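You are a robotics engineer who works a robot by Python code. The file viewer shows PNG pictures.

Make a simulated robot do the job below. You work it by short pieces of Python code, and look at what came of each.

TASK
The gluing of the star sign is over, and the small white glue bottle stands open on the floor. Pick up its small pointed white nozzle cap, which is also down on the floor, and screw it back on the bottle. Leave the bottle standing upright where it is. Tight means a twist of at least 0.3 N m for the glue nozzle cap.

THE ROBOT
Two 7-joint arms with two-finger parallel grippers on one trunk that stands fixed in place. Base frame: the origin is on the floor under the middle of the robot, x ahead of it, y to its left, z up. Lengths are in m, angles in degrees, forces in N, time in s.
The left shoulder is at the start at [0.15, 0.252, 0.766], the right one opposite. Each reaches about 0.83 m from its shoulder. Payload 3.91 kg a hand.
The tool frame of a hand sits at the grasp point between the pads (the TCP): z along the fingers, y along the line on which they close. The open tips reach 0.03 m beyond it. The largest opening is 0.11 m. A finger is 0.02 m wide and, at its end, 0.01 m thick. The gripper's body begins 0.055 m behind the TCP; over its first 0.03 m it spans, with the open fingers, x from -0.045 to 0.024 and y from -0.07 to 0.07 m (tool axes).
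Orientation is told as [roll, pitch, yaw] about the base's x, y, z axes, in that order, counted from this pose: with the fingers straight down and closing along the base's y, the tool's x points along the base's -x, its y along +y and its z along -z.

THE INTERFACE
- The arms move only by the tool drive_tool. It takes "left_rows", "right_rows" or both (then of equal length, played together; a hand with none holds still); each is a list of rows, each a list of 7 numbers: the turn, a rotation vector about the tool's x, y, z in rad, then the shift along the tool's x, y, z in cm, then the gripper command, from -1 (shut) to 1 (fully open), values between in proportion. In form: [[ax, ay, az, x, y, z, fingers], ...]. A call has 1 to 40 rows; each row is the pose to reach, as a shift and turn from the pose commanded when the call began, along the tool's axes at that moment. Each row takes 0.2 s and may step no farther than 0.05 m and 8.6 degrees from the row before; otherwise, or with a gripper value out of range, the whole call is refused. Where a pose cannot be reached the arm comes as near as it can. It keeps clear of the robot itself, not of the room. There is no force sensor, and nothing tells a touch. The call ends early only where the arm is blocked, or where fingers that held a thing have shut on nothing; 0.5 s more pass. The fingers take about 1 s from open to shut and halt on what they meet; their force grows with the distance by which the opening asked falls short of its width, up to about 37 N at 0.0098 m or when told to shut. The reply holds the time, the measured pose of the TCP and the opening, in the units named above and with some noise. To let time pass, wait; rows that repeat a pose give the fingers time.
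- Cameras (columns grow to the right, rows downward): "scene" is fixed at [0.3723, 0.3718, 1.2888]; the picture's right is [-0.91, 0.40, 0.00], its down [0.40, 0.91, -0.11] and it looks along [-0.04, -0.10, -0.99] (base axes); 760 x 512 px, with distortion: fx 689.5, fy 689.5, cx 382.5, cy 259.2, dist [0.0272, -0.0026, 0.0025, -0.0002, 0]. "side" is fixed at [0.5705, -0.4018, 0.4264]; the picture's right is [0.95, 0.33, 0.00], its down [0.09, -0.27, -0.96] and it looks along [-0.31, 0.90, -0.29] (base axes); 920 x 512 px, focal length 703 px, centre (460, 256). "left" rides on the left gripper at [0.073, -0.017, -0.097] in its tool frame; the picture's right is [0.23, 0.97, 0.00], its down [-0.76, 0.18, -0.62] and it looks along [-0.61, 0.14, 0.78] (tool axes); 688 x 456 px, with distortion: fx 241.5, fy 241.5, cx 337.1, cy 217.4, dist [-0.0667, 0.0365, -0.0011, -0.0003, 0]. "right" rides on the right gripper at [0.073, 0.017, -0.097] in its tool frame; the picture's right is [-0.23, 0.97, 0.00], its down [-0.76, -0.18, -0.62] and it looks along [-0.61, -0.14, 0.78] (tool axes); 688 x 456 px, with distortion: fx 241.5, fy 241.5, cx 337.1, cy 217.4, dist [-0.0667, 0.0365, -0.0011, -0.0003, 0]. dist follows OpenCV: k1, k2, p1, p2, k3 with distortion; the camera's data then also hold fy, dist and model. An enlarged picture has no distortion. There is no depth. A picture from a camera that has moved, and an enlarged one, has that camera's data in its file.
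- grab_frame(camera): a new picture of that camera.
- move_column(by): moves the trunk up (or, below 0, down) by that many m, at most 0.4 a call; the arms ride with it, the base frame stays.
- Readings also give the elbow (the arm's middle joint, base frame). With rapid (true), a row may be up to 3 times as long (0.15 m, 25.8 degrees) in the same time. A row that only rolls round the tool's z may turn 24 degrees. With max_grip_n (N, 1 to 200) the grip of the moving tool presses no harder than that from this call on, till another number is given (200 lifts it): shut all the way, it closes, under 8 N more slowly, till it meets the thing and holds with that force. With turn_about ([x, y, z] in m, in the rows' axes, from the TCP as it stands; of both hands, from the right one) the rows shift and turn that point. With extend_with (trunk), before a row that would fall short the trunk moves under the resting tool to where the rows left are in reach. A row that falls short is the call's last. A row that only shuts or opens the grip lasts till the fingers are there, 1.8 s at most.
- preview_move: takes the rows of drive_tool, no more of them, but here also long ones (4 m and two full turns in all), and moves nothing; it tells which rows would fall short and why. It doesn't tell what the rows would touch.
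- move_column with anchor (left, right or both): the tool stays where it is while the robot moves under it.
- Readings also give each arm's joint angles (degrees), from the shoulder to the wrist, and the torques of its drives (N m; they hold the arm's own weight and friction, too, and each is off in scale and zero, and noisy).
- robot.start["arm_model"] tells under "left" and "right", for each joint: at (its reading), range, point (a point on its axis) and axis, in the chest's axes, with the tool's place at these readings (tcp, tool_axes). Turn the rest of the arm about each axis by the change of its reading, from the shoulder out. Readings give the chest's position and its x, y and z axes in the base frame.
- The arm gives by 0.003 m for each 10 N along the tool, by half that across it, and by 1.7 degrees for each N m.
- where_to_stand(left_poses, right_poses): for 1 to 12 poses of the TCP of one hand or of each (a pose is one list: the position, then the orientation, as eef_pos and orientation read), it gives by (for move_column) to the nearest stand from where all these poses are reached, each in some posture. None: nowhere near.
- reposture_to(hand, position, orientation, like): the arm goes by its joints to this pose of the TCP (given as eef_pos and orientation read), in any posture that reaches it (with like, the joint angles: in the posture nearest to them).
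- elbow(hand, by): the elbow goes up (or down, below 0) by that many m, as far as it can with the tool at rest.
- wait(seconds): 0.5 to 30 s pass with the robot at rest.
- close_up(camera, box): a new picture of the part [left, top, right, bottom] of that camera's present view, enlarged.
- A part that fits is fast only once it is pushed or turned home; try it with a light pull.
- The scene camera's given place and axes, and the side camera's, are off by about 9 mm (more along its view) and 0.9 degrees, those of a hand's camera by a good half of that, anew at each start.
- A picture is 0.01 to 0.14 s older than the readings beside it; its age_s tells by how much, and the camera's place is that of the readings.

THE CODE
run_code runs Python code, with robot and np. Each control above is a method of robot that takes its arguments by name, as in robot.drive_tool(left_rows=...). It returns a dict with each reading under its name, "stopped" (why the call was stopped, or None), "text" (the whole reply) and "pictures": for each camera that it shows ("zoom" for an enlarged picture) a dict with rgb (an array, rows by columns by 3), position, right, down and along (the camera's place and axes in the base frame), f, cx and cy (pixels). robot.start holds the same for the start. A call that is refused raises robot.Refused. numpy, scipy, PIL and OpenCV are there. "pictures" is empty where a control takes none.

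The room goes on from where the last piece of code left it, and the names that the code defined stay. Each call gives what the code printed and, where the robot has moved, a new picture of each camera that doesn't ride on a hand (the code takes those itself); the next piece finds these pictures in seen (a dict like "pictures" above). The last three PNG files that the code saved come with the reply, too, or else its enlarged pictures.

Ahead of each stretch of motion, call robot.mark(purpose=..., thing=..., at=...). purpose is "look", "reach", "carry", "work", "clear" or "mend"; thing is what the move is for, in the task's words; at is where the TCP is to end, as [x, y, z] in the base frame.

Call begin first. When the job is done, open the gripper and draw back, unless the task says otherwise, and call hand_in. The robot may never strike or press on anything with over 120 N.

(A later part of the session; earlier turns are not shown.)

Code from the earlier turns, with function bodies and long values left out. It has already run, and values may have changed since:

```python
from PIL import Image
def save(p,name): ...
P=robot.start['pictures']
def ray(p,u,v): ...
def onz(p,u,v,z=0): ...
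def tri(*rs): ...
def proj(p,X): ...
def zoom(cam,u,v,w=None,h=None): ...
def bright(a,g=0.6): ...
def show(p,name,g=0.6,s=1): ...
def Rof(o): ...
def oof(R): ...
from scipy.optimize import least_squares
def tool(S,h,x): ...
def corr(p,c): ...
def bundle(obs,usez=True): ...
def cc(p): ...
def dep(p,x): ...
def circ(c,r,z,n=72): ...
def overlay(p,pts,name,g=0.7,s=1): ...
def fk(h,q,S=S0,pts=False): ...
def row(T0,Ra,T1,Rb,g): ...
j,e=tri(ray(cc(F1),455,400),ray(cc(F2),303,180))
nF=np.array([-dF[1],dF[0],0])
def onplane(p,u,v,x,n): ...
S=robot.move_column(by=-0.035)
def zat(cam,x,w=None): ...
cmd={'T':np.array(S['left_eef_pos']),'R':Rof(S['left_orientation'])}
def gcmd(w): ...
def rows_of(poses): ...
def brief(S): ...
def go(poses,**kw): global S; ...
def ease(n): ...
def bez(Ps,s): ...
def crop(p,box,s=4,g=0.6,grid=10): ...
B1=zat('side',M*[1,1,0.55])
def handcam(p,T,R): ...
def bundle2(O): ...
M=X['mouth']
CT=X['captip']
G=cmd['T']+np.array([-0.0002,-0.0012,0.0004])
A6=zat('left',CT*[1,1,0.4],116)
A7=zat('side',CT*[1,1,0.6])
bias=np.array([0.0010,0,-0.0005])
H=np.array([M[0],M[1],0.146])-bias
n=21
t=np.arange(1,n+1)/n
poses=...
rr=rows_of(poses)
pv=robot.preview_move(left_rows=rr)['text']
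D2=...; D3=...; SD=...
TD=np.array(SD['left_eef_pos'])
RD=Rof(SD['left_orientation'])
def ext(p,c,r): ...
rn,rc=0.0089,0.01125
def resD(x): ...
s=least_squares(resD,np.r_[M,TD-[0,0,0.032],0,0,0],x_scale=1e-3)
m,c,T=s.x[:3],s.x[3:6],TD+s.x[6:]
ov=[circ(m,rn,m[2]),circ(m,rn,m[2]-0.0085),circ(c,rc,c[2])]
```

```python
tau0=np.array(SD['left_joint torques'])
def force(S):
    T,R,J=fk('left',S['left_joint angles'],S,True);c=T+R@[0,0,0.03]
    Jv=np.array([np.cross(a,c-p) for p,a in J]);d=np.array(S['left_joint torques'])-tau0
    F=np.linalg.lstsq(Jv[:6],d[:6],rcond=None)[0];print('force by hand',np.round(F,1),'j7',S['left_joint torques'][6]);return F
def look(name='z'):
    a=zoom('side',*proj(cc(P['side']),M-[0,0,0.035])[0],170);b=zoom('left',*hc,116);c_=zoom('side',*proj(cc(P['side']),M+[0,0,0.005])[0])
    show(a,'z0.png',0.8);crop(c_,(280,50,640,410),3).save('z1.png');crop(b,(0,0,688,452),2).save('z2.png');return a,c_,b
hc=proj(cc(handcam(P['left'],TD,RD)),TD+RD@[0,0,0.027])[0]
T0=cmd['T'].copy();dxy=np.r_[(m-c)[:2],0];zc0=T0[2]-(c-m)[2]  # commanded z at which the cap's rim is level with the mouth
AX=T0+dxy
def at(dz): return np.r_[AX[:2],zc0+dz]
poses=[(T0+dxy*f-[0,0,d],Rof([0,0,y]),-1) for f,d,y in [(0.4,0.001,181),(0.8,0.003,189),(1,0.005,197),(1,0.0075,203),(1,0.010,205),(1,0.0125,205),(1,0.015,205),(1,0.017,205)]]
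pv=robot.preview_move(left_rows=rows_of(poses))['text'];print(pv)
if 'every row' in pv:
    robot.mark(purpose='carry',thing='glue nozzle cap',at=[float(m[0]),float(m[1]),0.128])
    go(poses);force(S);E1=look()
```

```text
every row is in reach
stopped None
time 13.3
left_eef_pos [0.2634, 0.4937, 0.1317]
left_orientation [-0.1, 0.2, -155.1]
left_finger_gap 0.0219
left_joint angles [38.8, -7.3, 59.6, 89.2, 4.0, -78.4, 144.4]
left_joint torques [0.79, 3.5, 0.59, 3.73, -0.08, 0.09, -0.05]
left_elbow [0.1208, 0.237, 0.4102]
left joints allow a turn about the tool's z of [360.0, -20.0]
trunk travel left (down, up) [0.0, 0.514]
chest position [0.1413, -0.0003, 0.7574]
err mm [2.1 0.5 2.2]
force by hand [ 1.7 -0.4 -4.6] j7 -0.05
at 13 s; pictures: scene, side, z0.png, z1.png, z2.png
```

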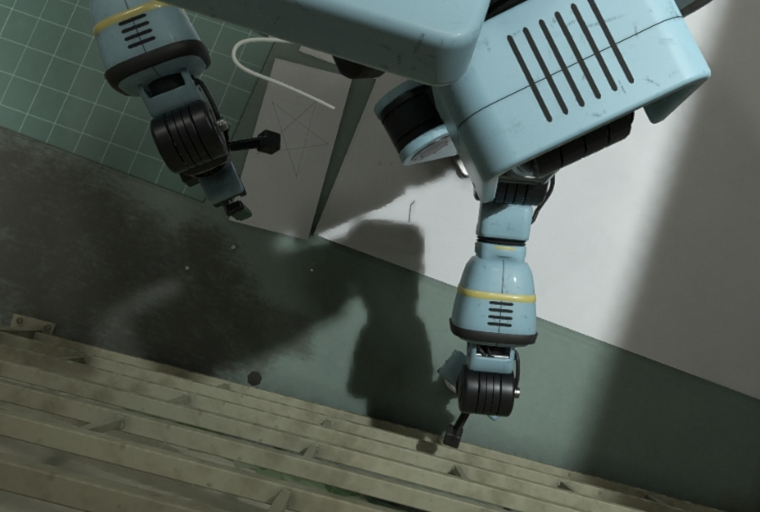

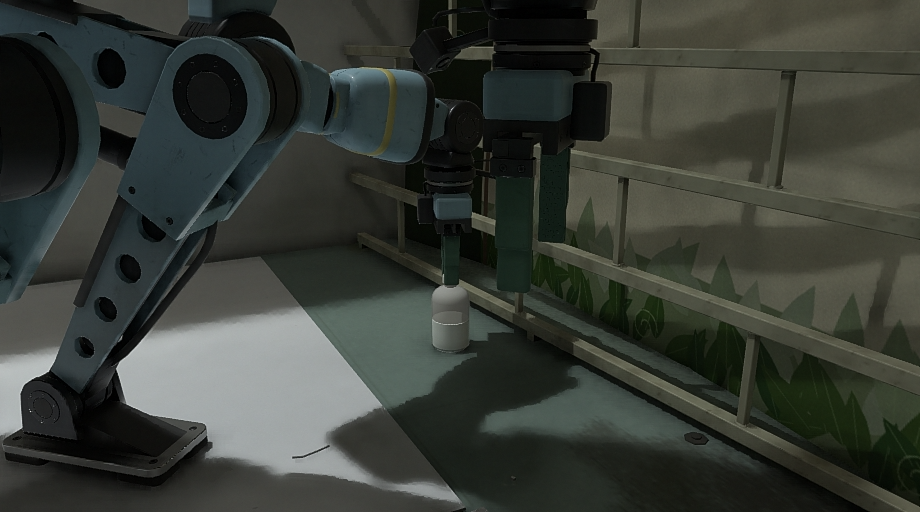

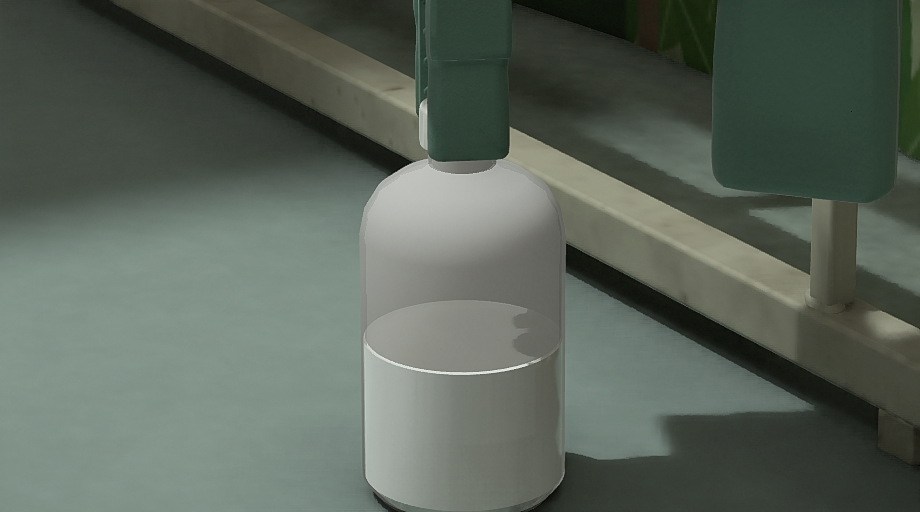

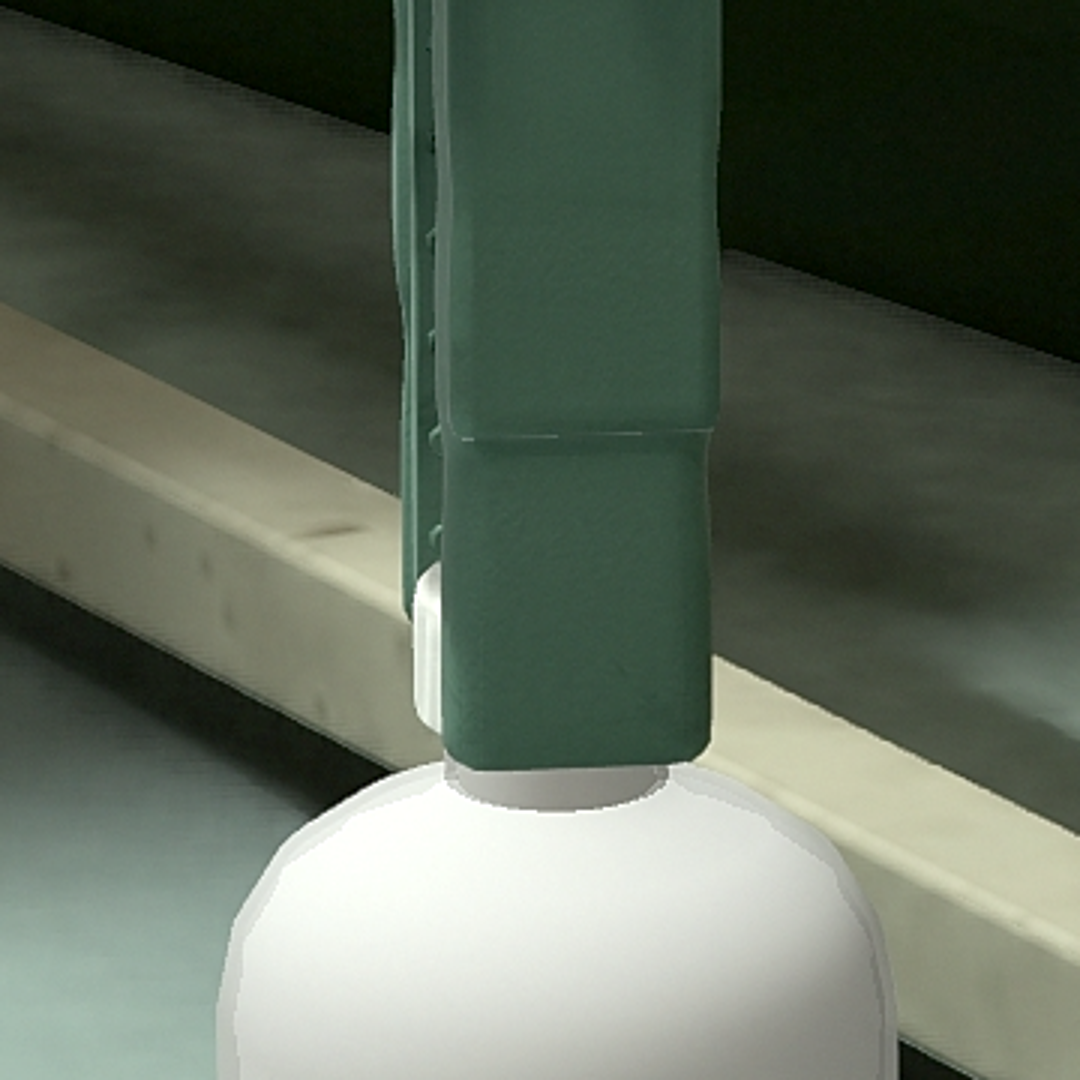

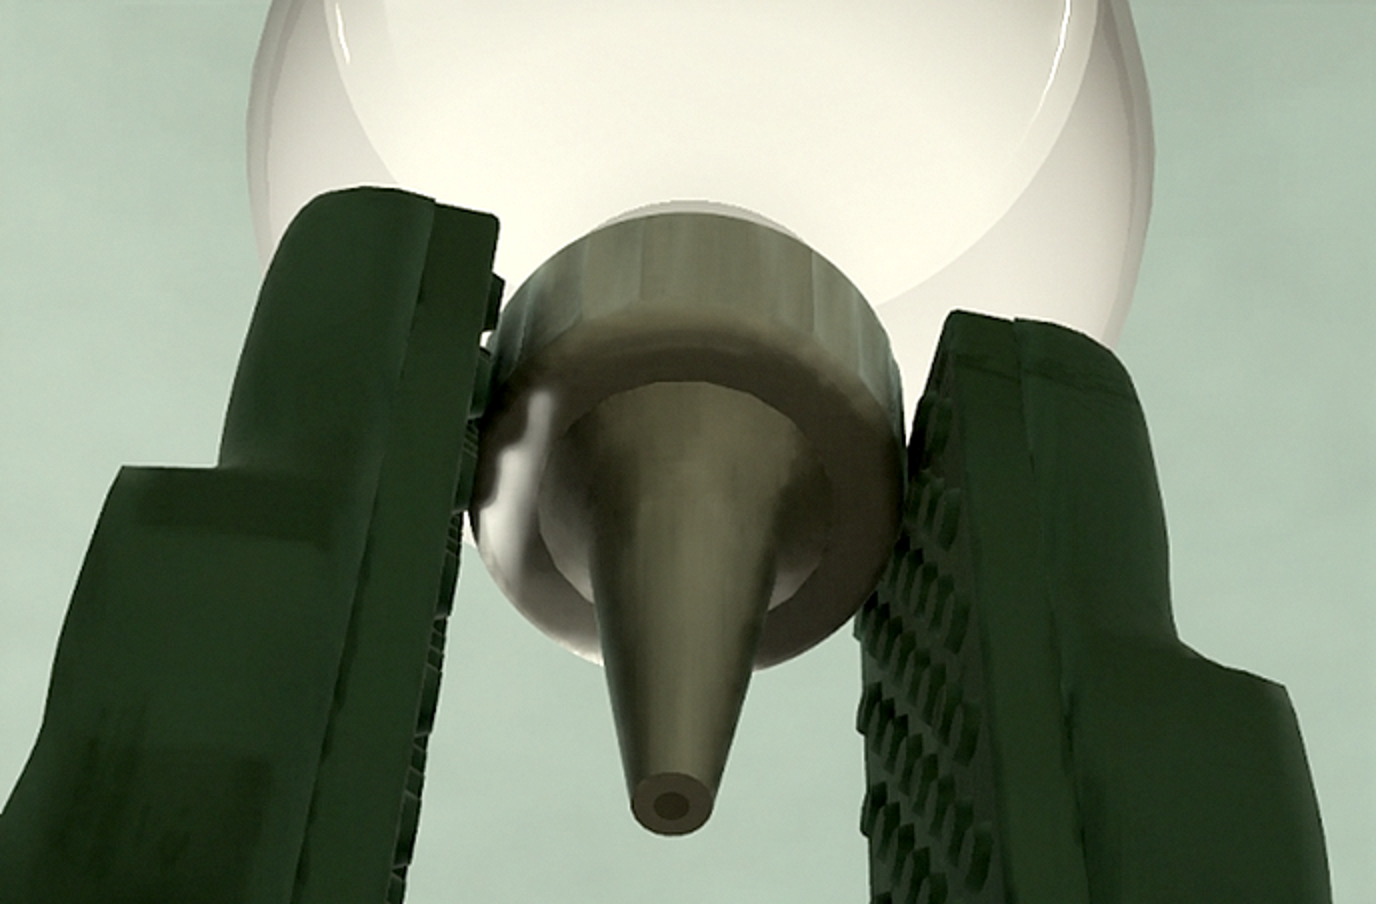

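```python
def bott(): return zoom('side',*proj(cc(P['side']),M*[1,1,0.55])[0])
B3=bott();print(B1['cx'],B3['cx'],B1['cy'],B3['cy'])
def edges(p,rows=(200,250,370,400,440)):
    g=p['rgb'].astype(float).mean(2);out=[]
    for r in rows:
        a=g[r-3:r+4].mean(0);d=np.abs(np.gradient(a))
        out.append((r,335+int(np.argmax(d[335:368]>0.35*d[335:368].max())),590-int(np.argmax(d[590:555:-1]>0.35*d[590:555:-1].max()))))
    return out
print(edges(B1));print(edges(B3))
im=Image.new('RGB',(1200,1024));im.paste(crop(B1,(310,0,610,512),2),(0,0));im.paste(crop(B3,(310,0,610,512),2),(600,0));im.save('z0.png')
g=robot.grab_frame(camera='left')['pictures']['left'];show(g,'z1.png',0.9,2)
LB3=zat('left',M*[1,1,0.35],200);crop(LB3,(0,0,688,452),2).save('z2.png')
```

```text
522.5 522.5 -65.5 -65.5
[(200, 345, 574), (250, 346, 573), (370, 351, 572), (400, 351, 572), (440, 352, 572)]
[(200, 351, 579), (250, 359, 579), (370, 357, 578), (400, 357, 578), (440, 358, 578)]
at 13 s; pictures: z0.png, z1.png, z2.png
```

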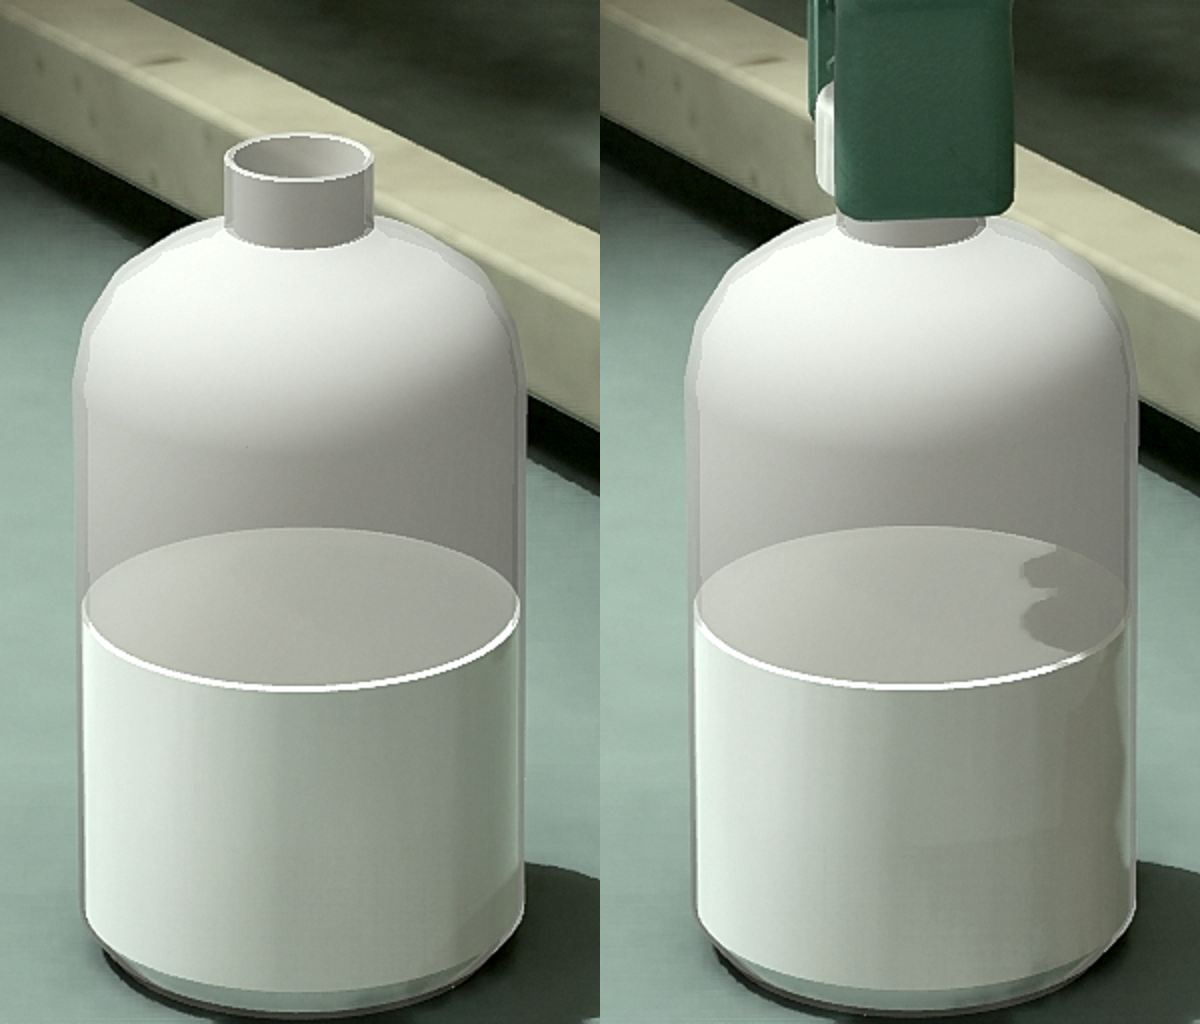

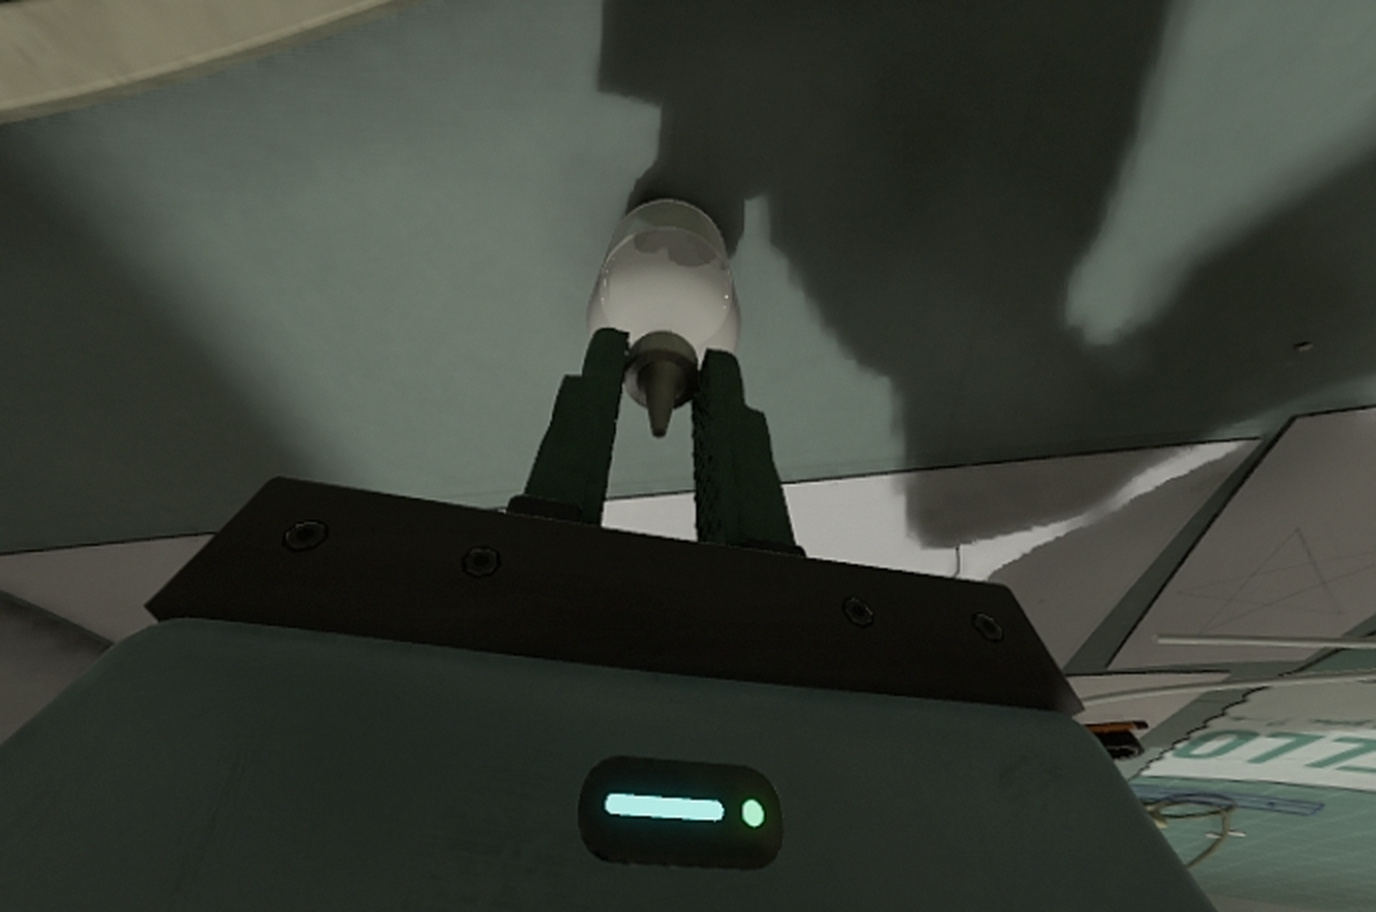

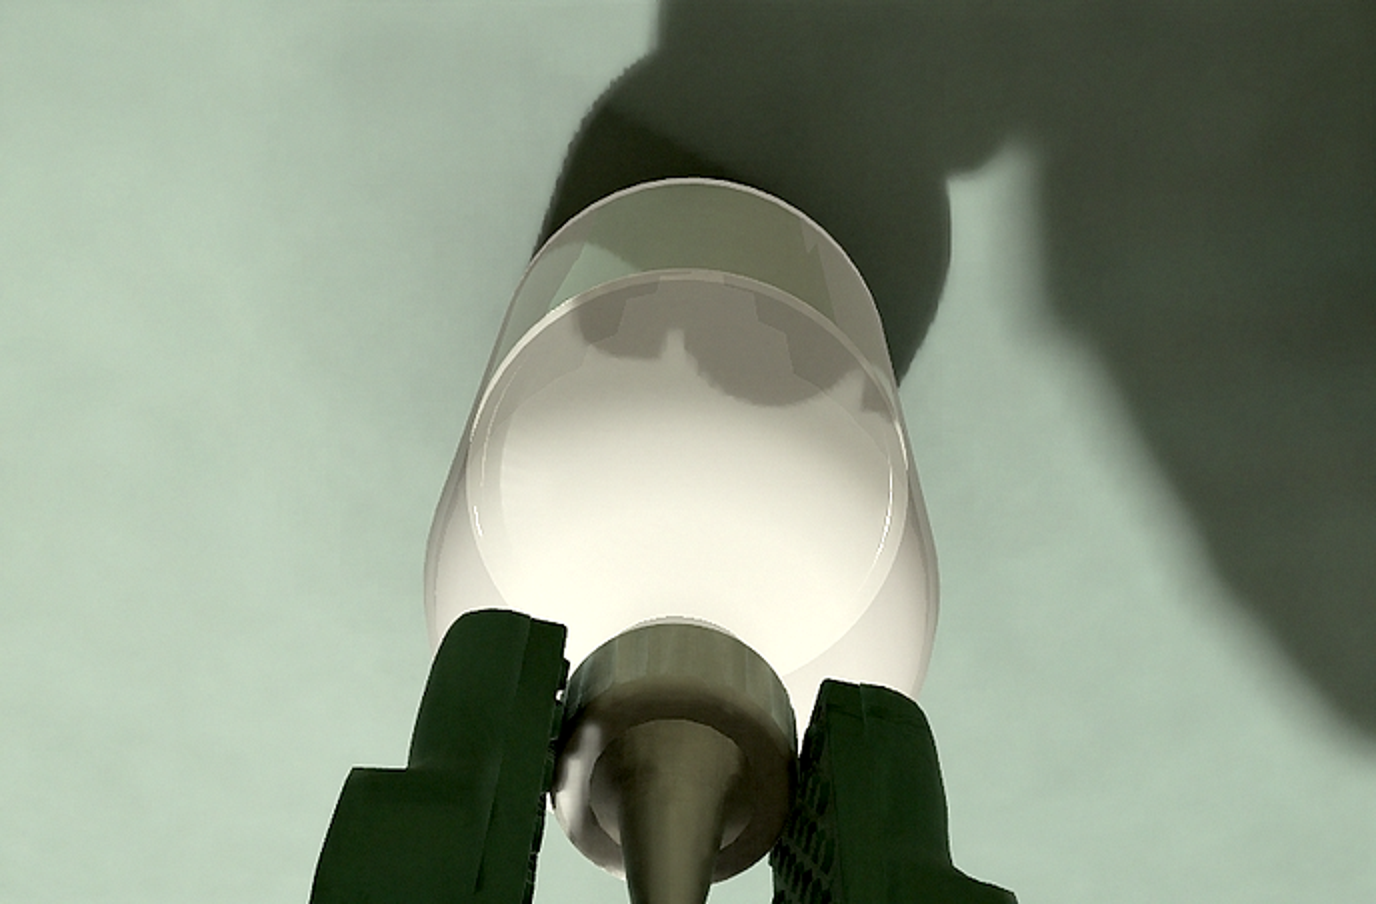

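```python
yaw=205.;dz=cmd['T'][2]-zc0;print(dz)
def screw(ang,down,step=18,lead=0.0):
    global yaw,dz
    n=int(np.ceil(abs(ang)/step));poses=[]
    if lead: poses.append((at(dz-lead),Rof([0,0,yaw]),-1))
    poses+=[(at(dz-lead-down*i/n),Rof([0,0,yaw-ang*i/n]),-1) for i in range(1,n+1)]
    go(poses);yaw-=ang;dz-=down+lead;print('yaw',yaw,'dz',dz);force(S)
robot.mark(purpose='work',thing='glue nozzle cap',at=[0.2626,0.4934,0.129])
try: screw(176,0.002,16,0.002)
except robot.Refused as e: print(e)
else: E2=look()
```

```text
-0.005108021780683369
stopped None
time 16.1
left_eef_pos [0.2624, 0.4923, 0.1302]
left_orientation [0.0, -0.2, 29.3]
left_finger_gap 0.0219
left_joint angles [12.4, 31.4, 10.0, 88.9, 37.0, -59.5, 18.6]
left_joint torques [-3.06, 6.37, 2.92, 1.92, -0.16, -0.03, -0.08]
left_elbow [0.017, 0.4316, 0.4938]
left joints allow a turn about the tool's z of [310.0, -200.0]
trunk travel left (down, up) [0.0, 0.514]
chest position [0.1418, 0.0002, 0.7573]
err mm [ 1.1 -0.9  4.7]
yaw 29.0 dz -0.00910802178068337
force by hand [-4.6  5.1 -1.1] j7 -0.08
at 16 s; pictures: scene, side, z0.png, z1.png, z2.png
```

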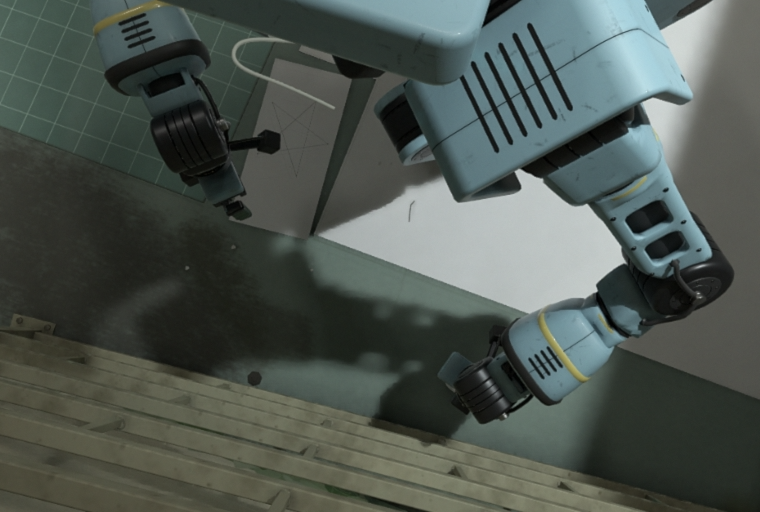

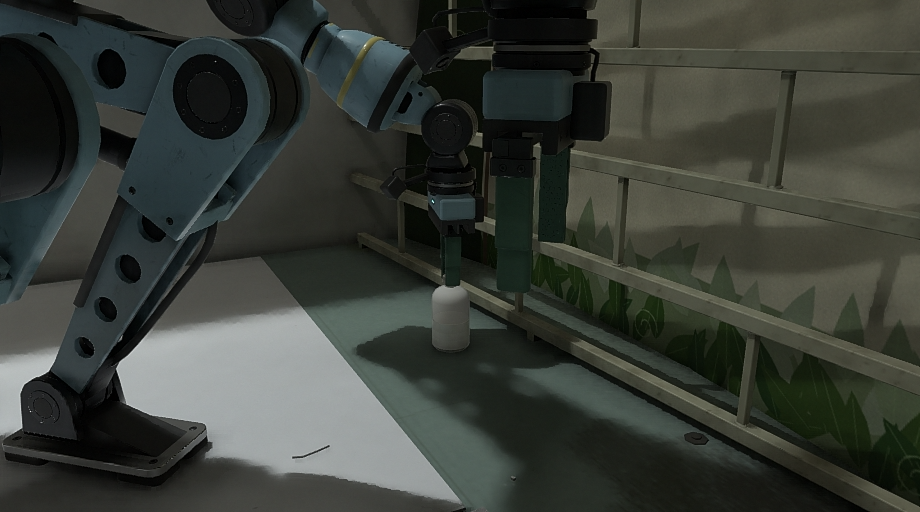

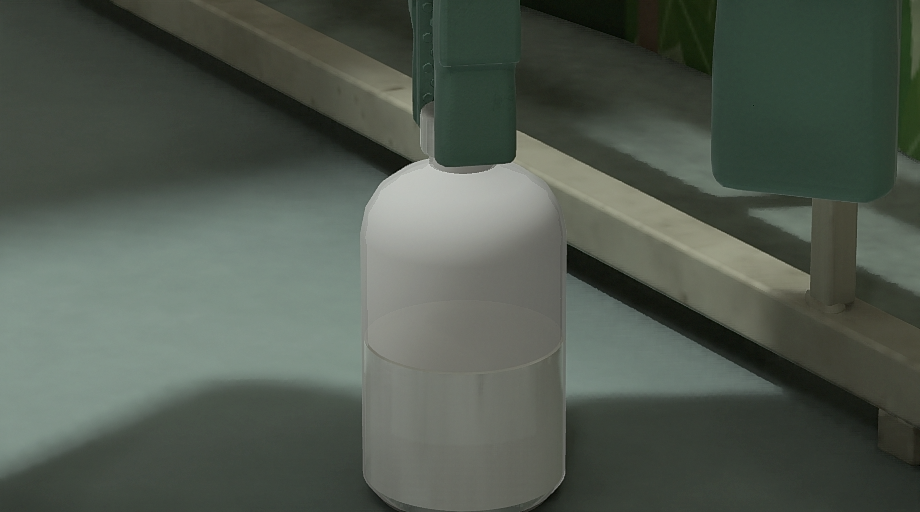

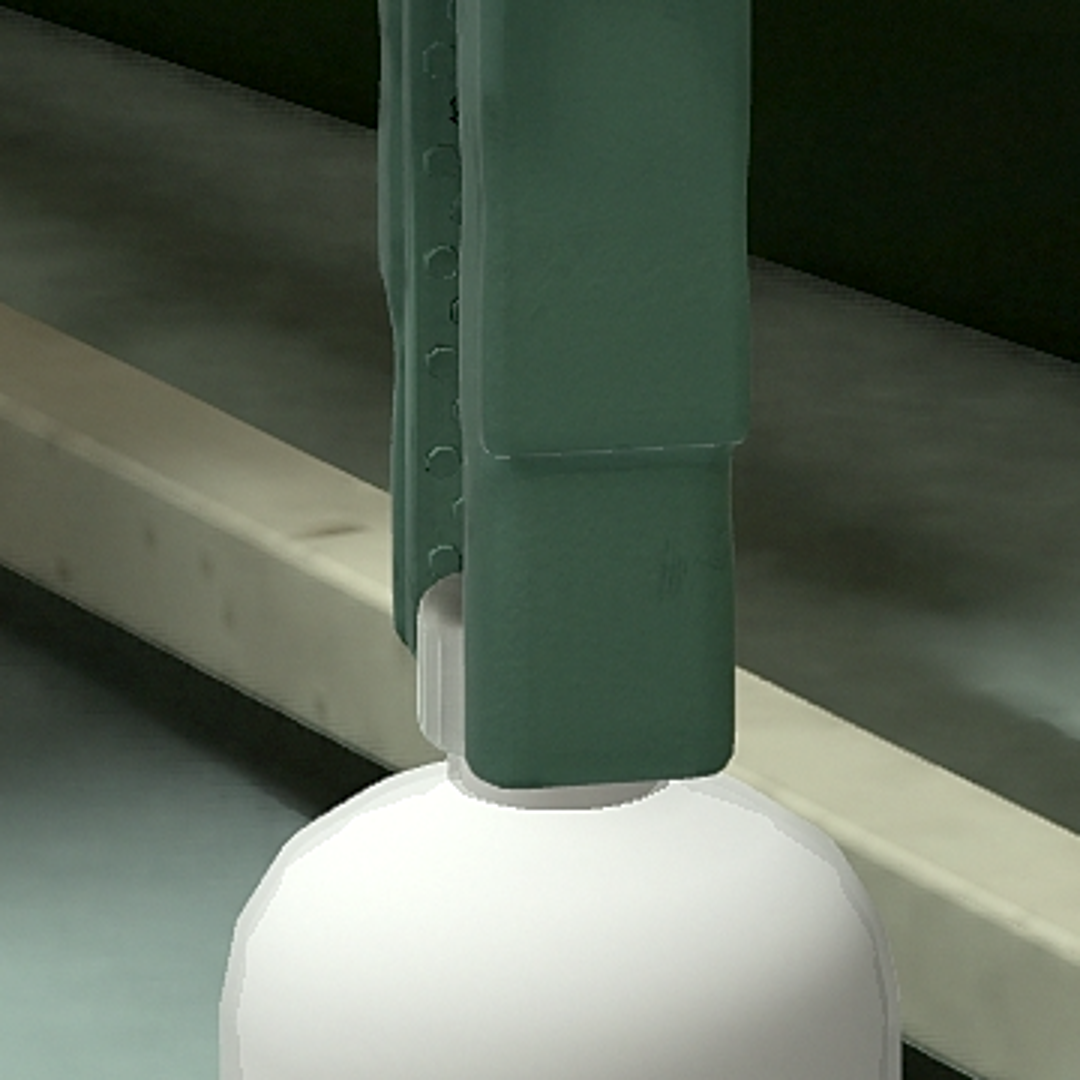

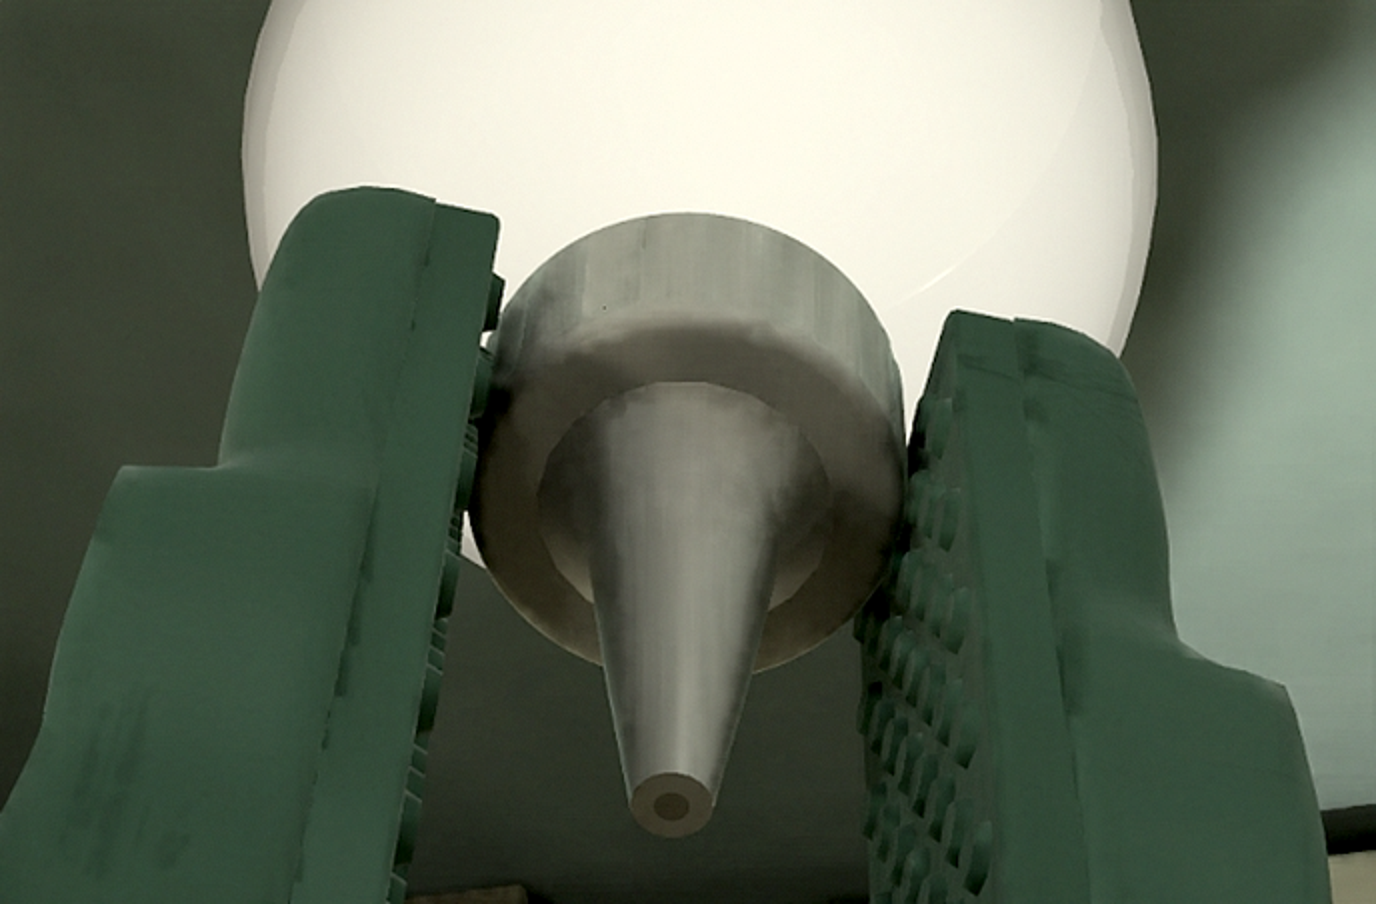

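```python
robot.mark(purpose='work',thing='glue nozzle cap',at=[0.2626,0.4930,0.129])
screw(104,0.0004,18)
ed=(j-np.array(S['left_elbow']))@nF;print('elbow to fence',ed)
if S['left_joint torques'][6]>-0.17 and ed>0.2:
    screw(54,0.0002,18);print('elbow to fence',(j-np.array(S['left_elbow']))@nF)
E3=look()
```

```text
stopped None
time 17.7
left_eef_pos [0.2626, 0.495, 0.1288]
left_orientation [0.1, -0.2, -74.5]
left_finger_gap 0.0219
left_joint angles [16.3, 57.1, -22.0, 88.6, 46.9, -40.3, -58.4]
left_joint torques [-1.06, 8.05, 2.99, 1.29, -0.28, -0.03, -0.06]
left_elbow [0.0799, 0.5264, 0.565]
left joints allow a turn about the tool's z of [210.0, -300.0]
trunk travel left (down, up) [0.0, 0.514]
chest position [0.1418, 0.0002, 0.7573]
err mm [1.3 1.8 3.7]
yaw -75.0 dz -0.009508021780683369
force by hand [-1.6  7.2 -0.3] j7 -0.06
elbow to fence 0.20502004722816503
stopped None
time 18.7
left_eef_pos [0.2623, 0.4948, 0.1284]
left_orientation [0.2, 0.1, -128.5]
left_finger_gap 0.0219
left_joint angles [24.4, 63.8, -37.9, 88.5, 46.8, -34.0, -102.4]
left_joint torques [-0.03, 8.98, 2.0, 0.54, -0.18, 0.02, -0.09]
left_elbow [0.1103, 0.5419, 0.5829]
left joints allow a turn about the tool's z of [150.0, -360.0]
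trunk travel left (down, up) [0.0, 0.514]
chest position [0.1418, 0.0002, 0.7578]
err mm [1.  1.6 3.5]
yaw -129.0 dz -0.00970802178068337
force by hand [-0.4  8.3 -2.3] j7 -0.09
elbow to fence 0.17405554862505673
at 19 s; pictures: scene, side, z0.png, z1.png, z2.png
```

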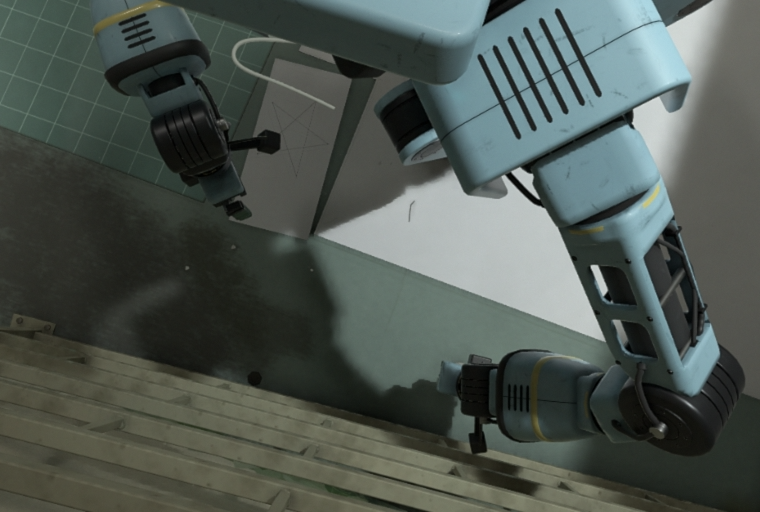

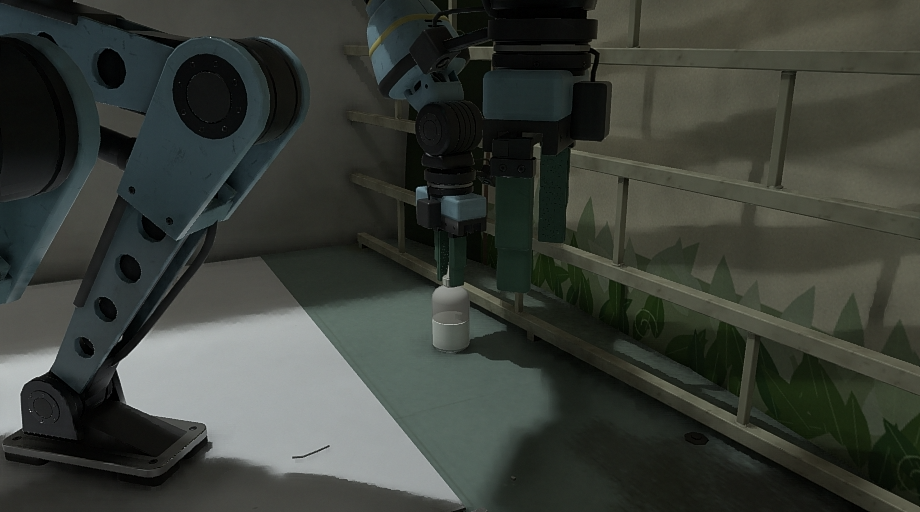

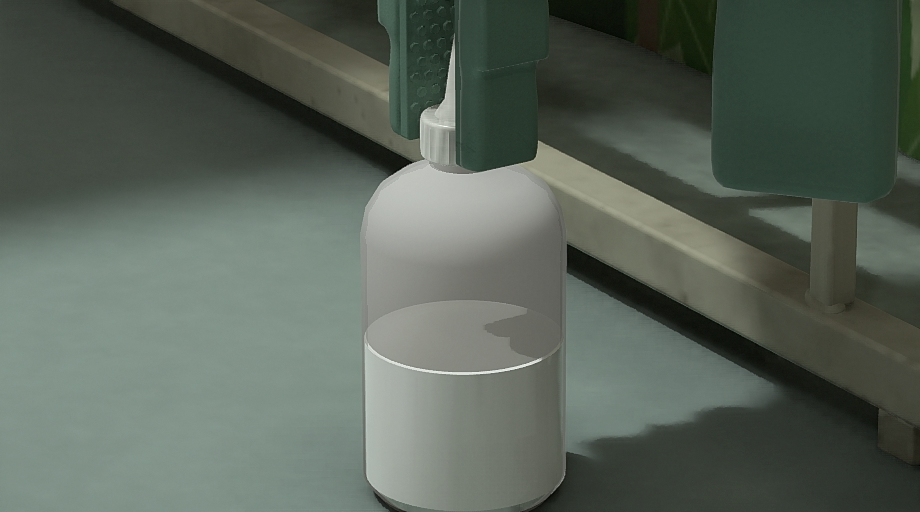

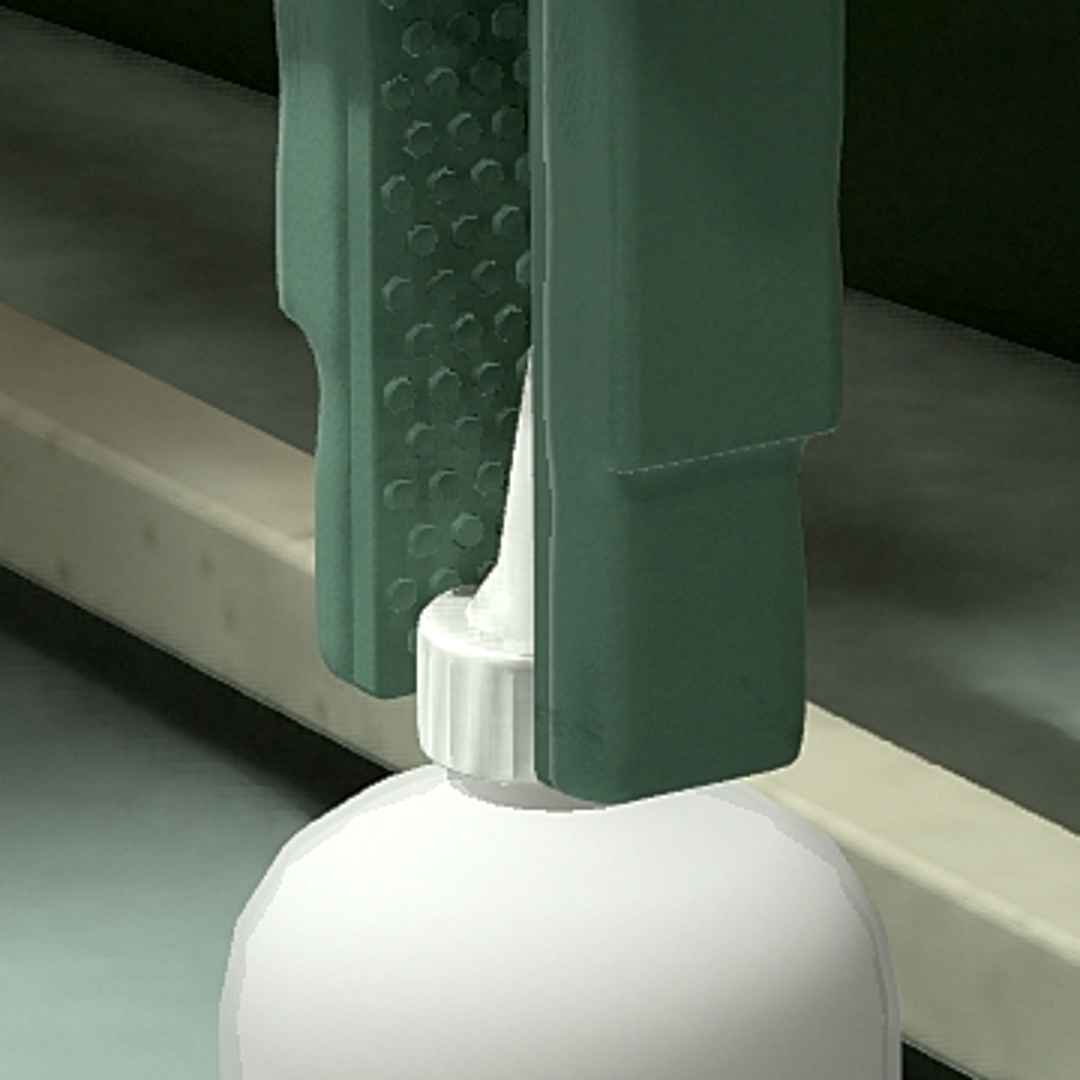

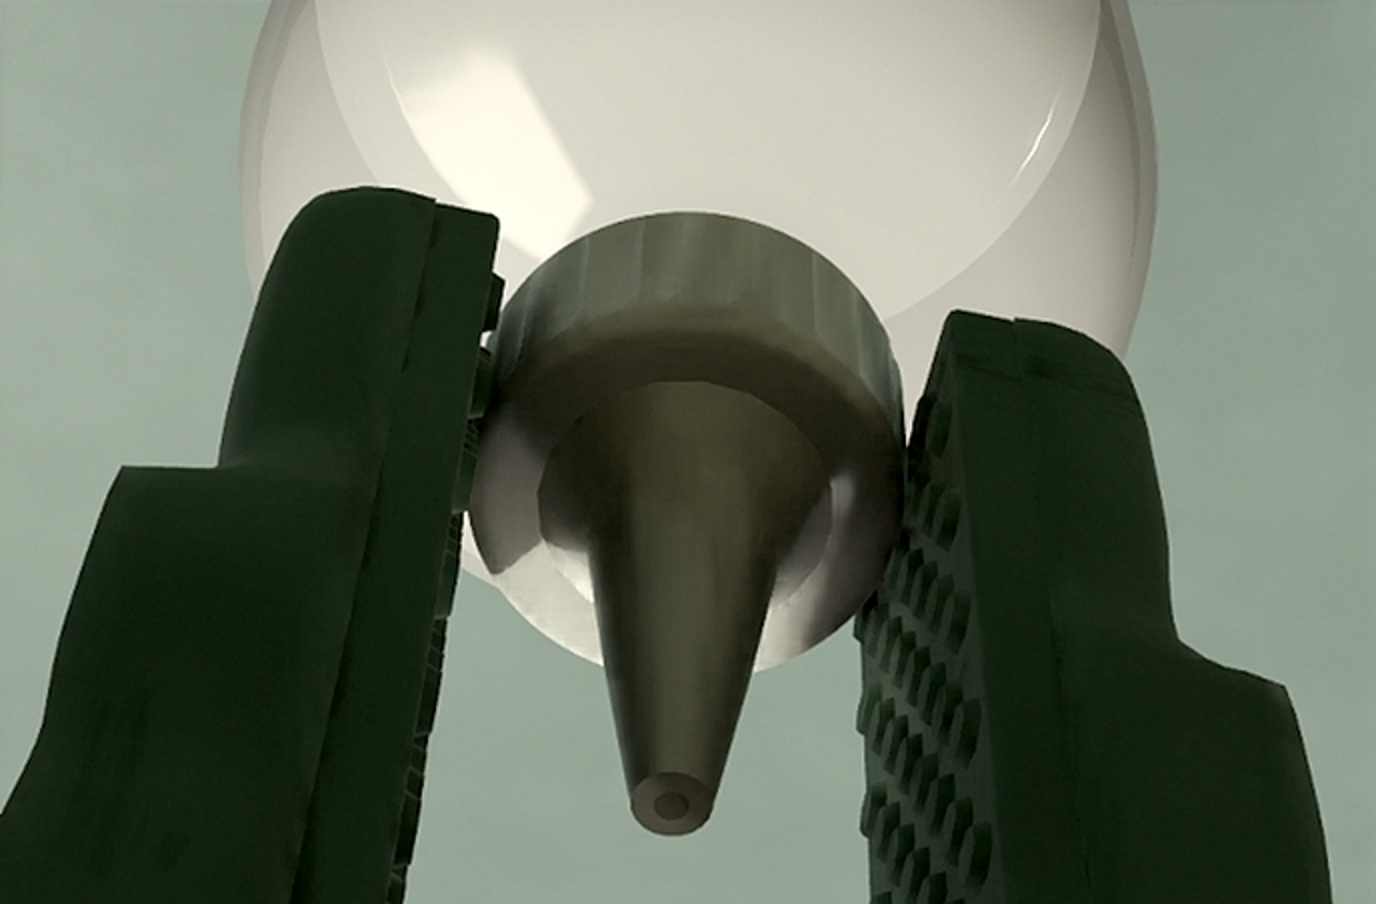

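```python
screw(40,0.0004,20);print('elbow to fence',(j-np.array(S['left_elbow']))@nF)
E4=look()
```

```text
stopped None
time 19.4
left_eef_pos [0.2615, 0.4938, 0.1279]
left_orientation [-0.1, 0.0, -168.5]
left_finger_gap 0.0219
left_joint angles [32.4, 67.1, -50.3, 88.4, 46.1, -30.6, -135.8]
left_joint torques [1.43, 9.22, 2.29, 0.56, -0.18, 0.12, -0.09]
left_elbow [0.1325, 0.5496, 0.5944]
left joints allow a turn about the tool's z of [110.0, -360.0]
trunk travel left (down, up) [0.0, 0.514]
chest position [0.1417, 0.0002, 0.7578]
err mm [0.2 0.6 3.4]
yaw -169.0 dz -0.010108021780683369
force by hand [ 1.6  8.2 -3.1] j7 -0.09
elbow to fence 0.15428987691158638
at 19 s; pictures: scene, side, z0.png, z1.png, z2.png
```

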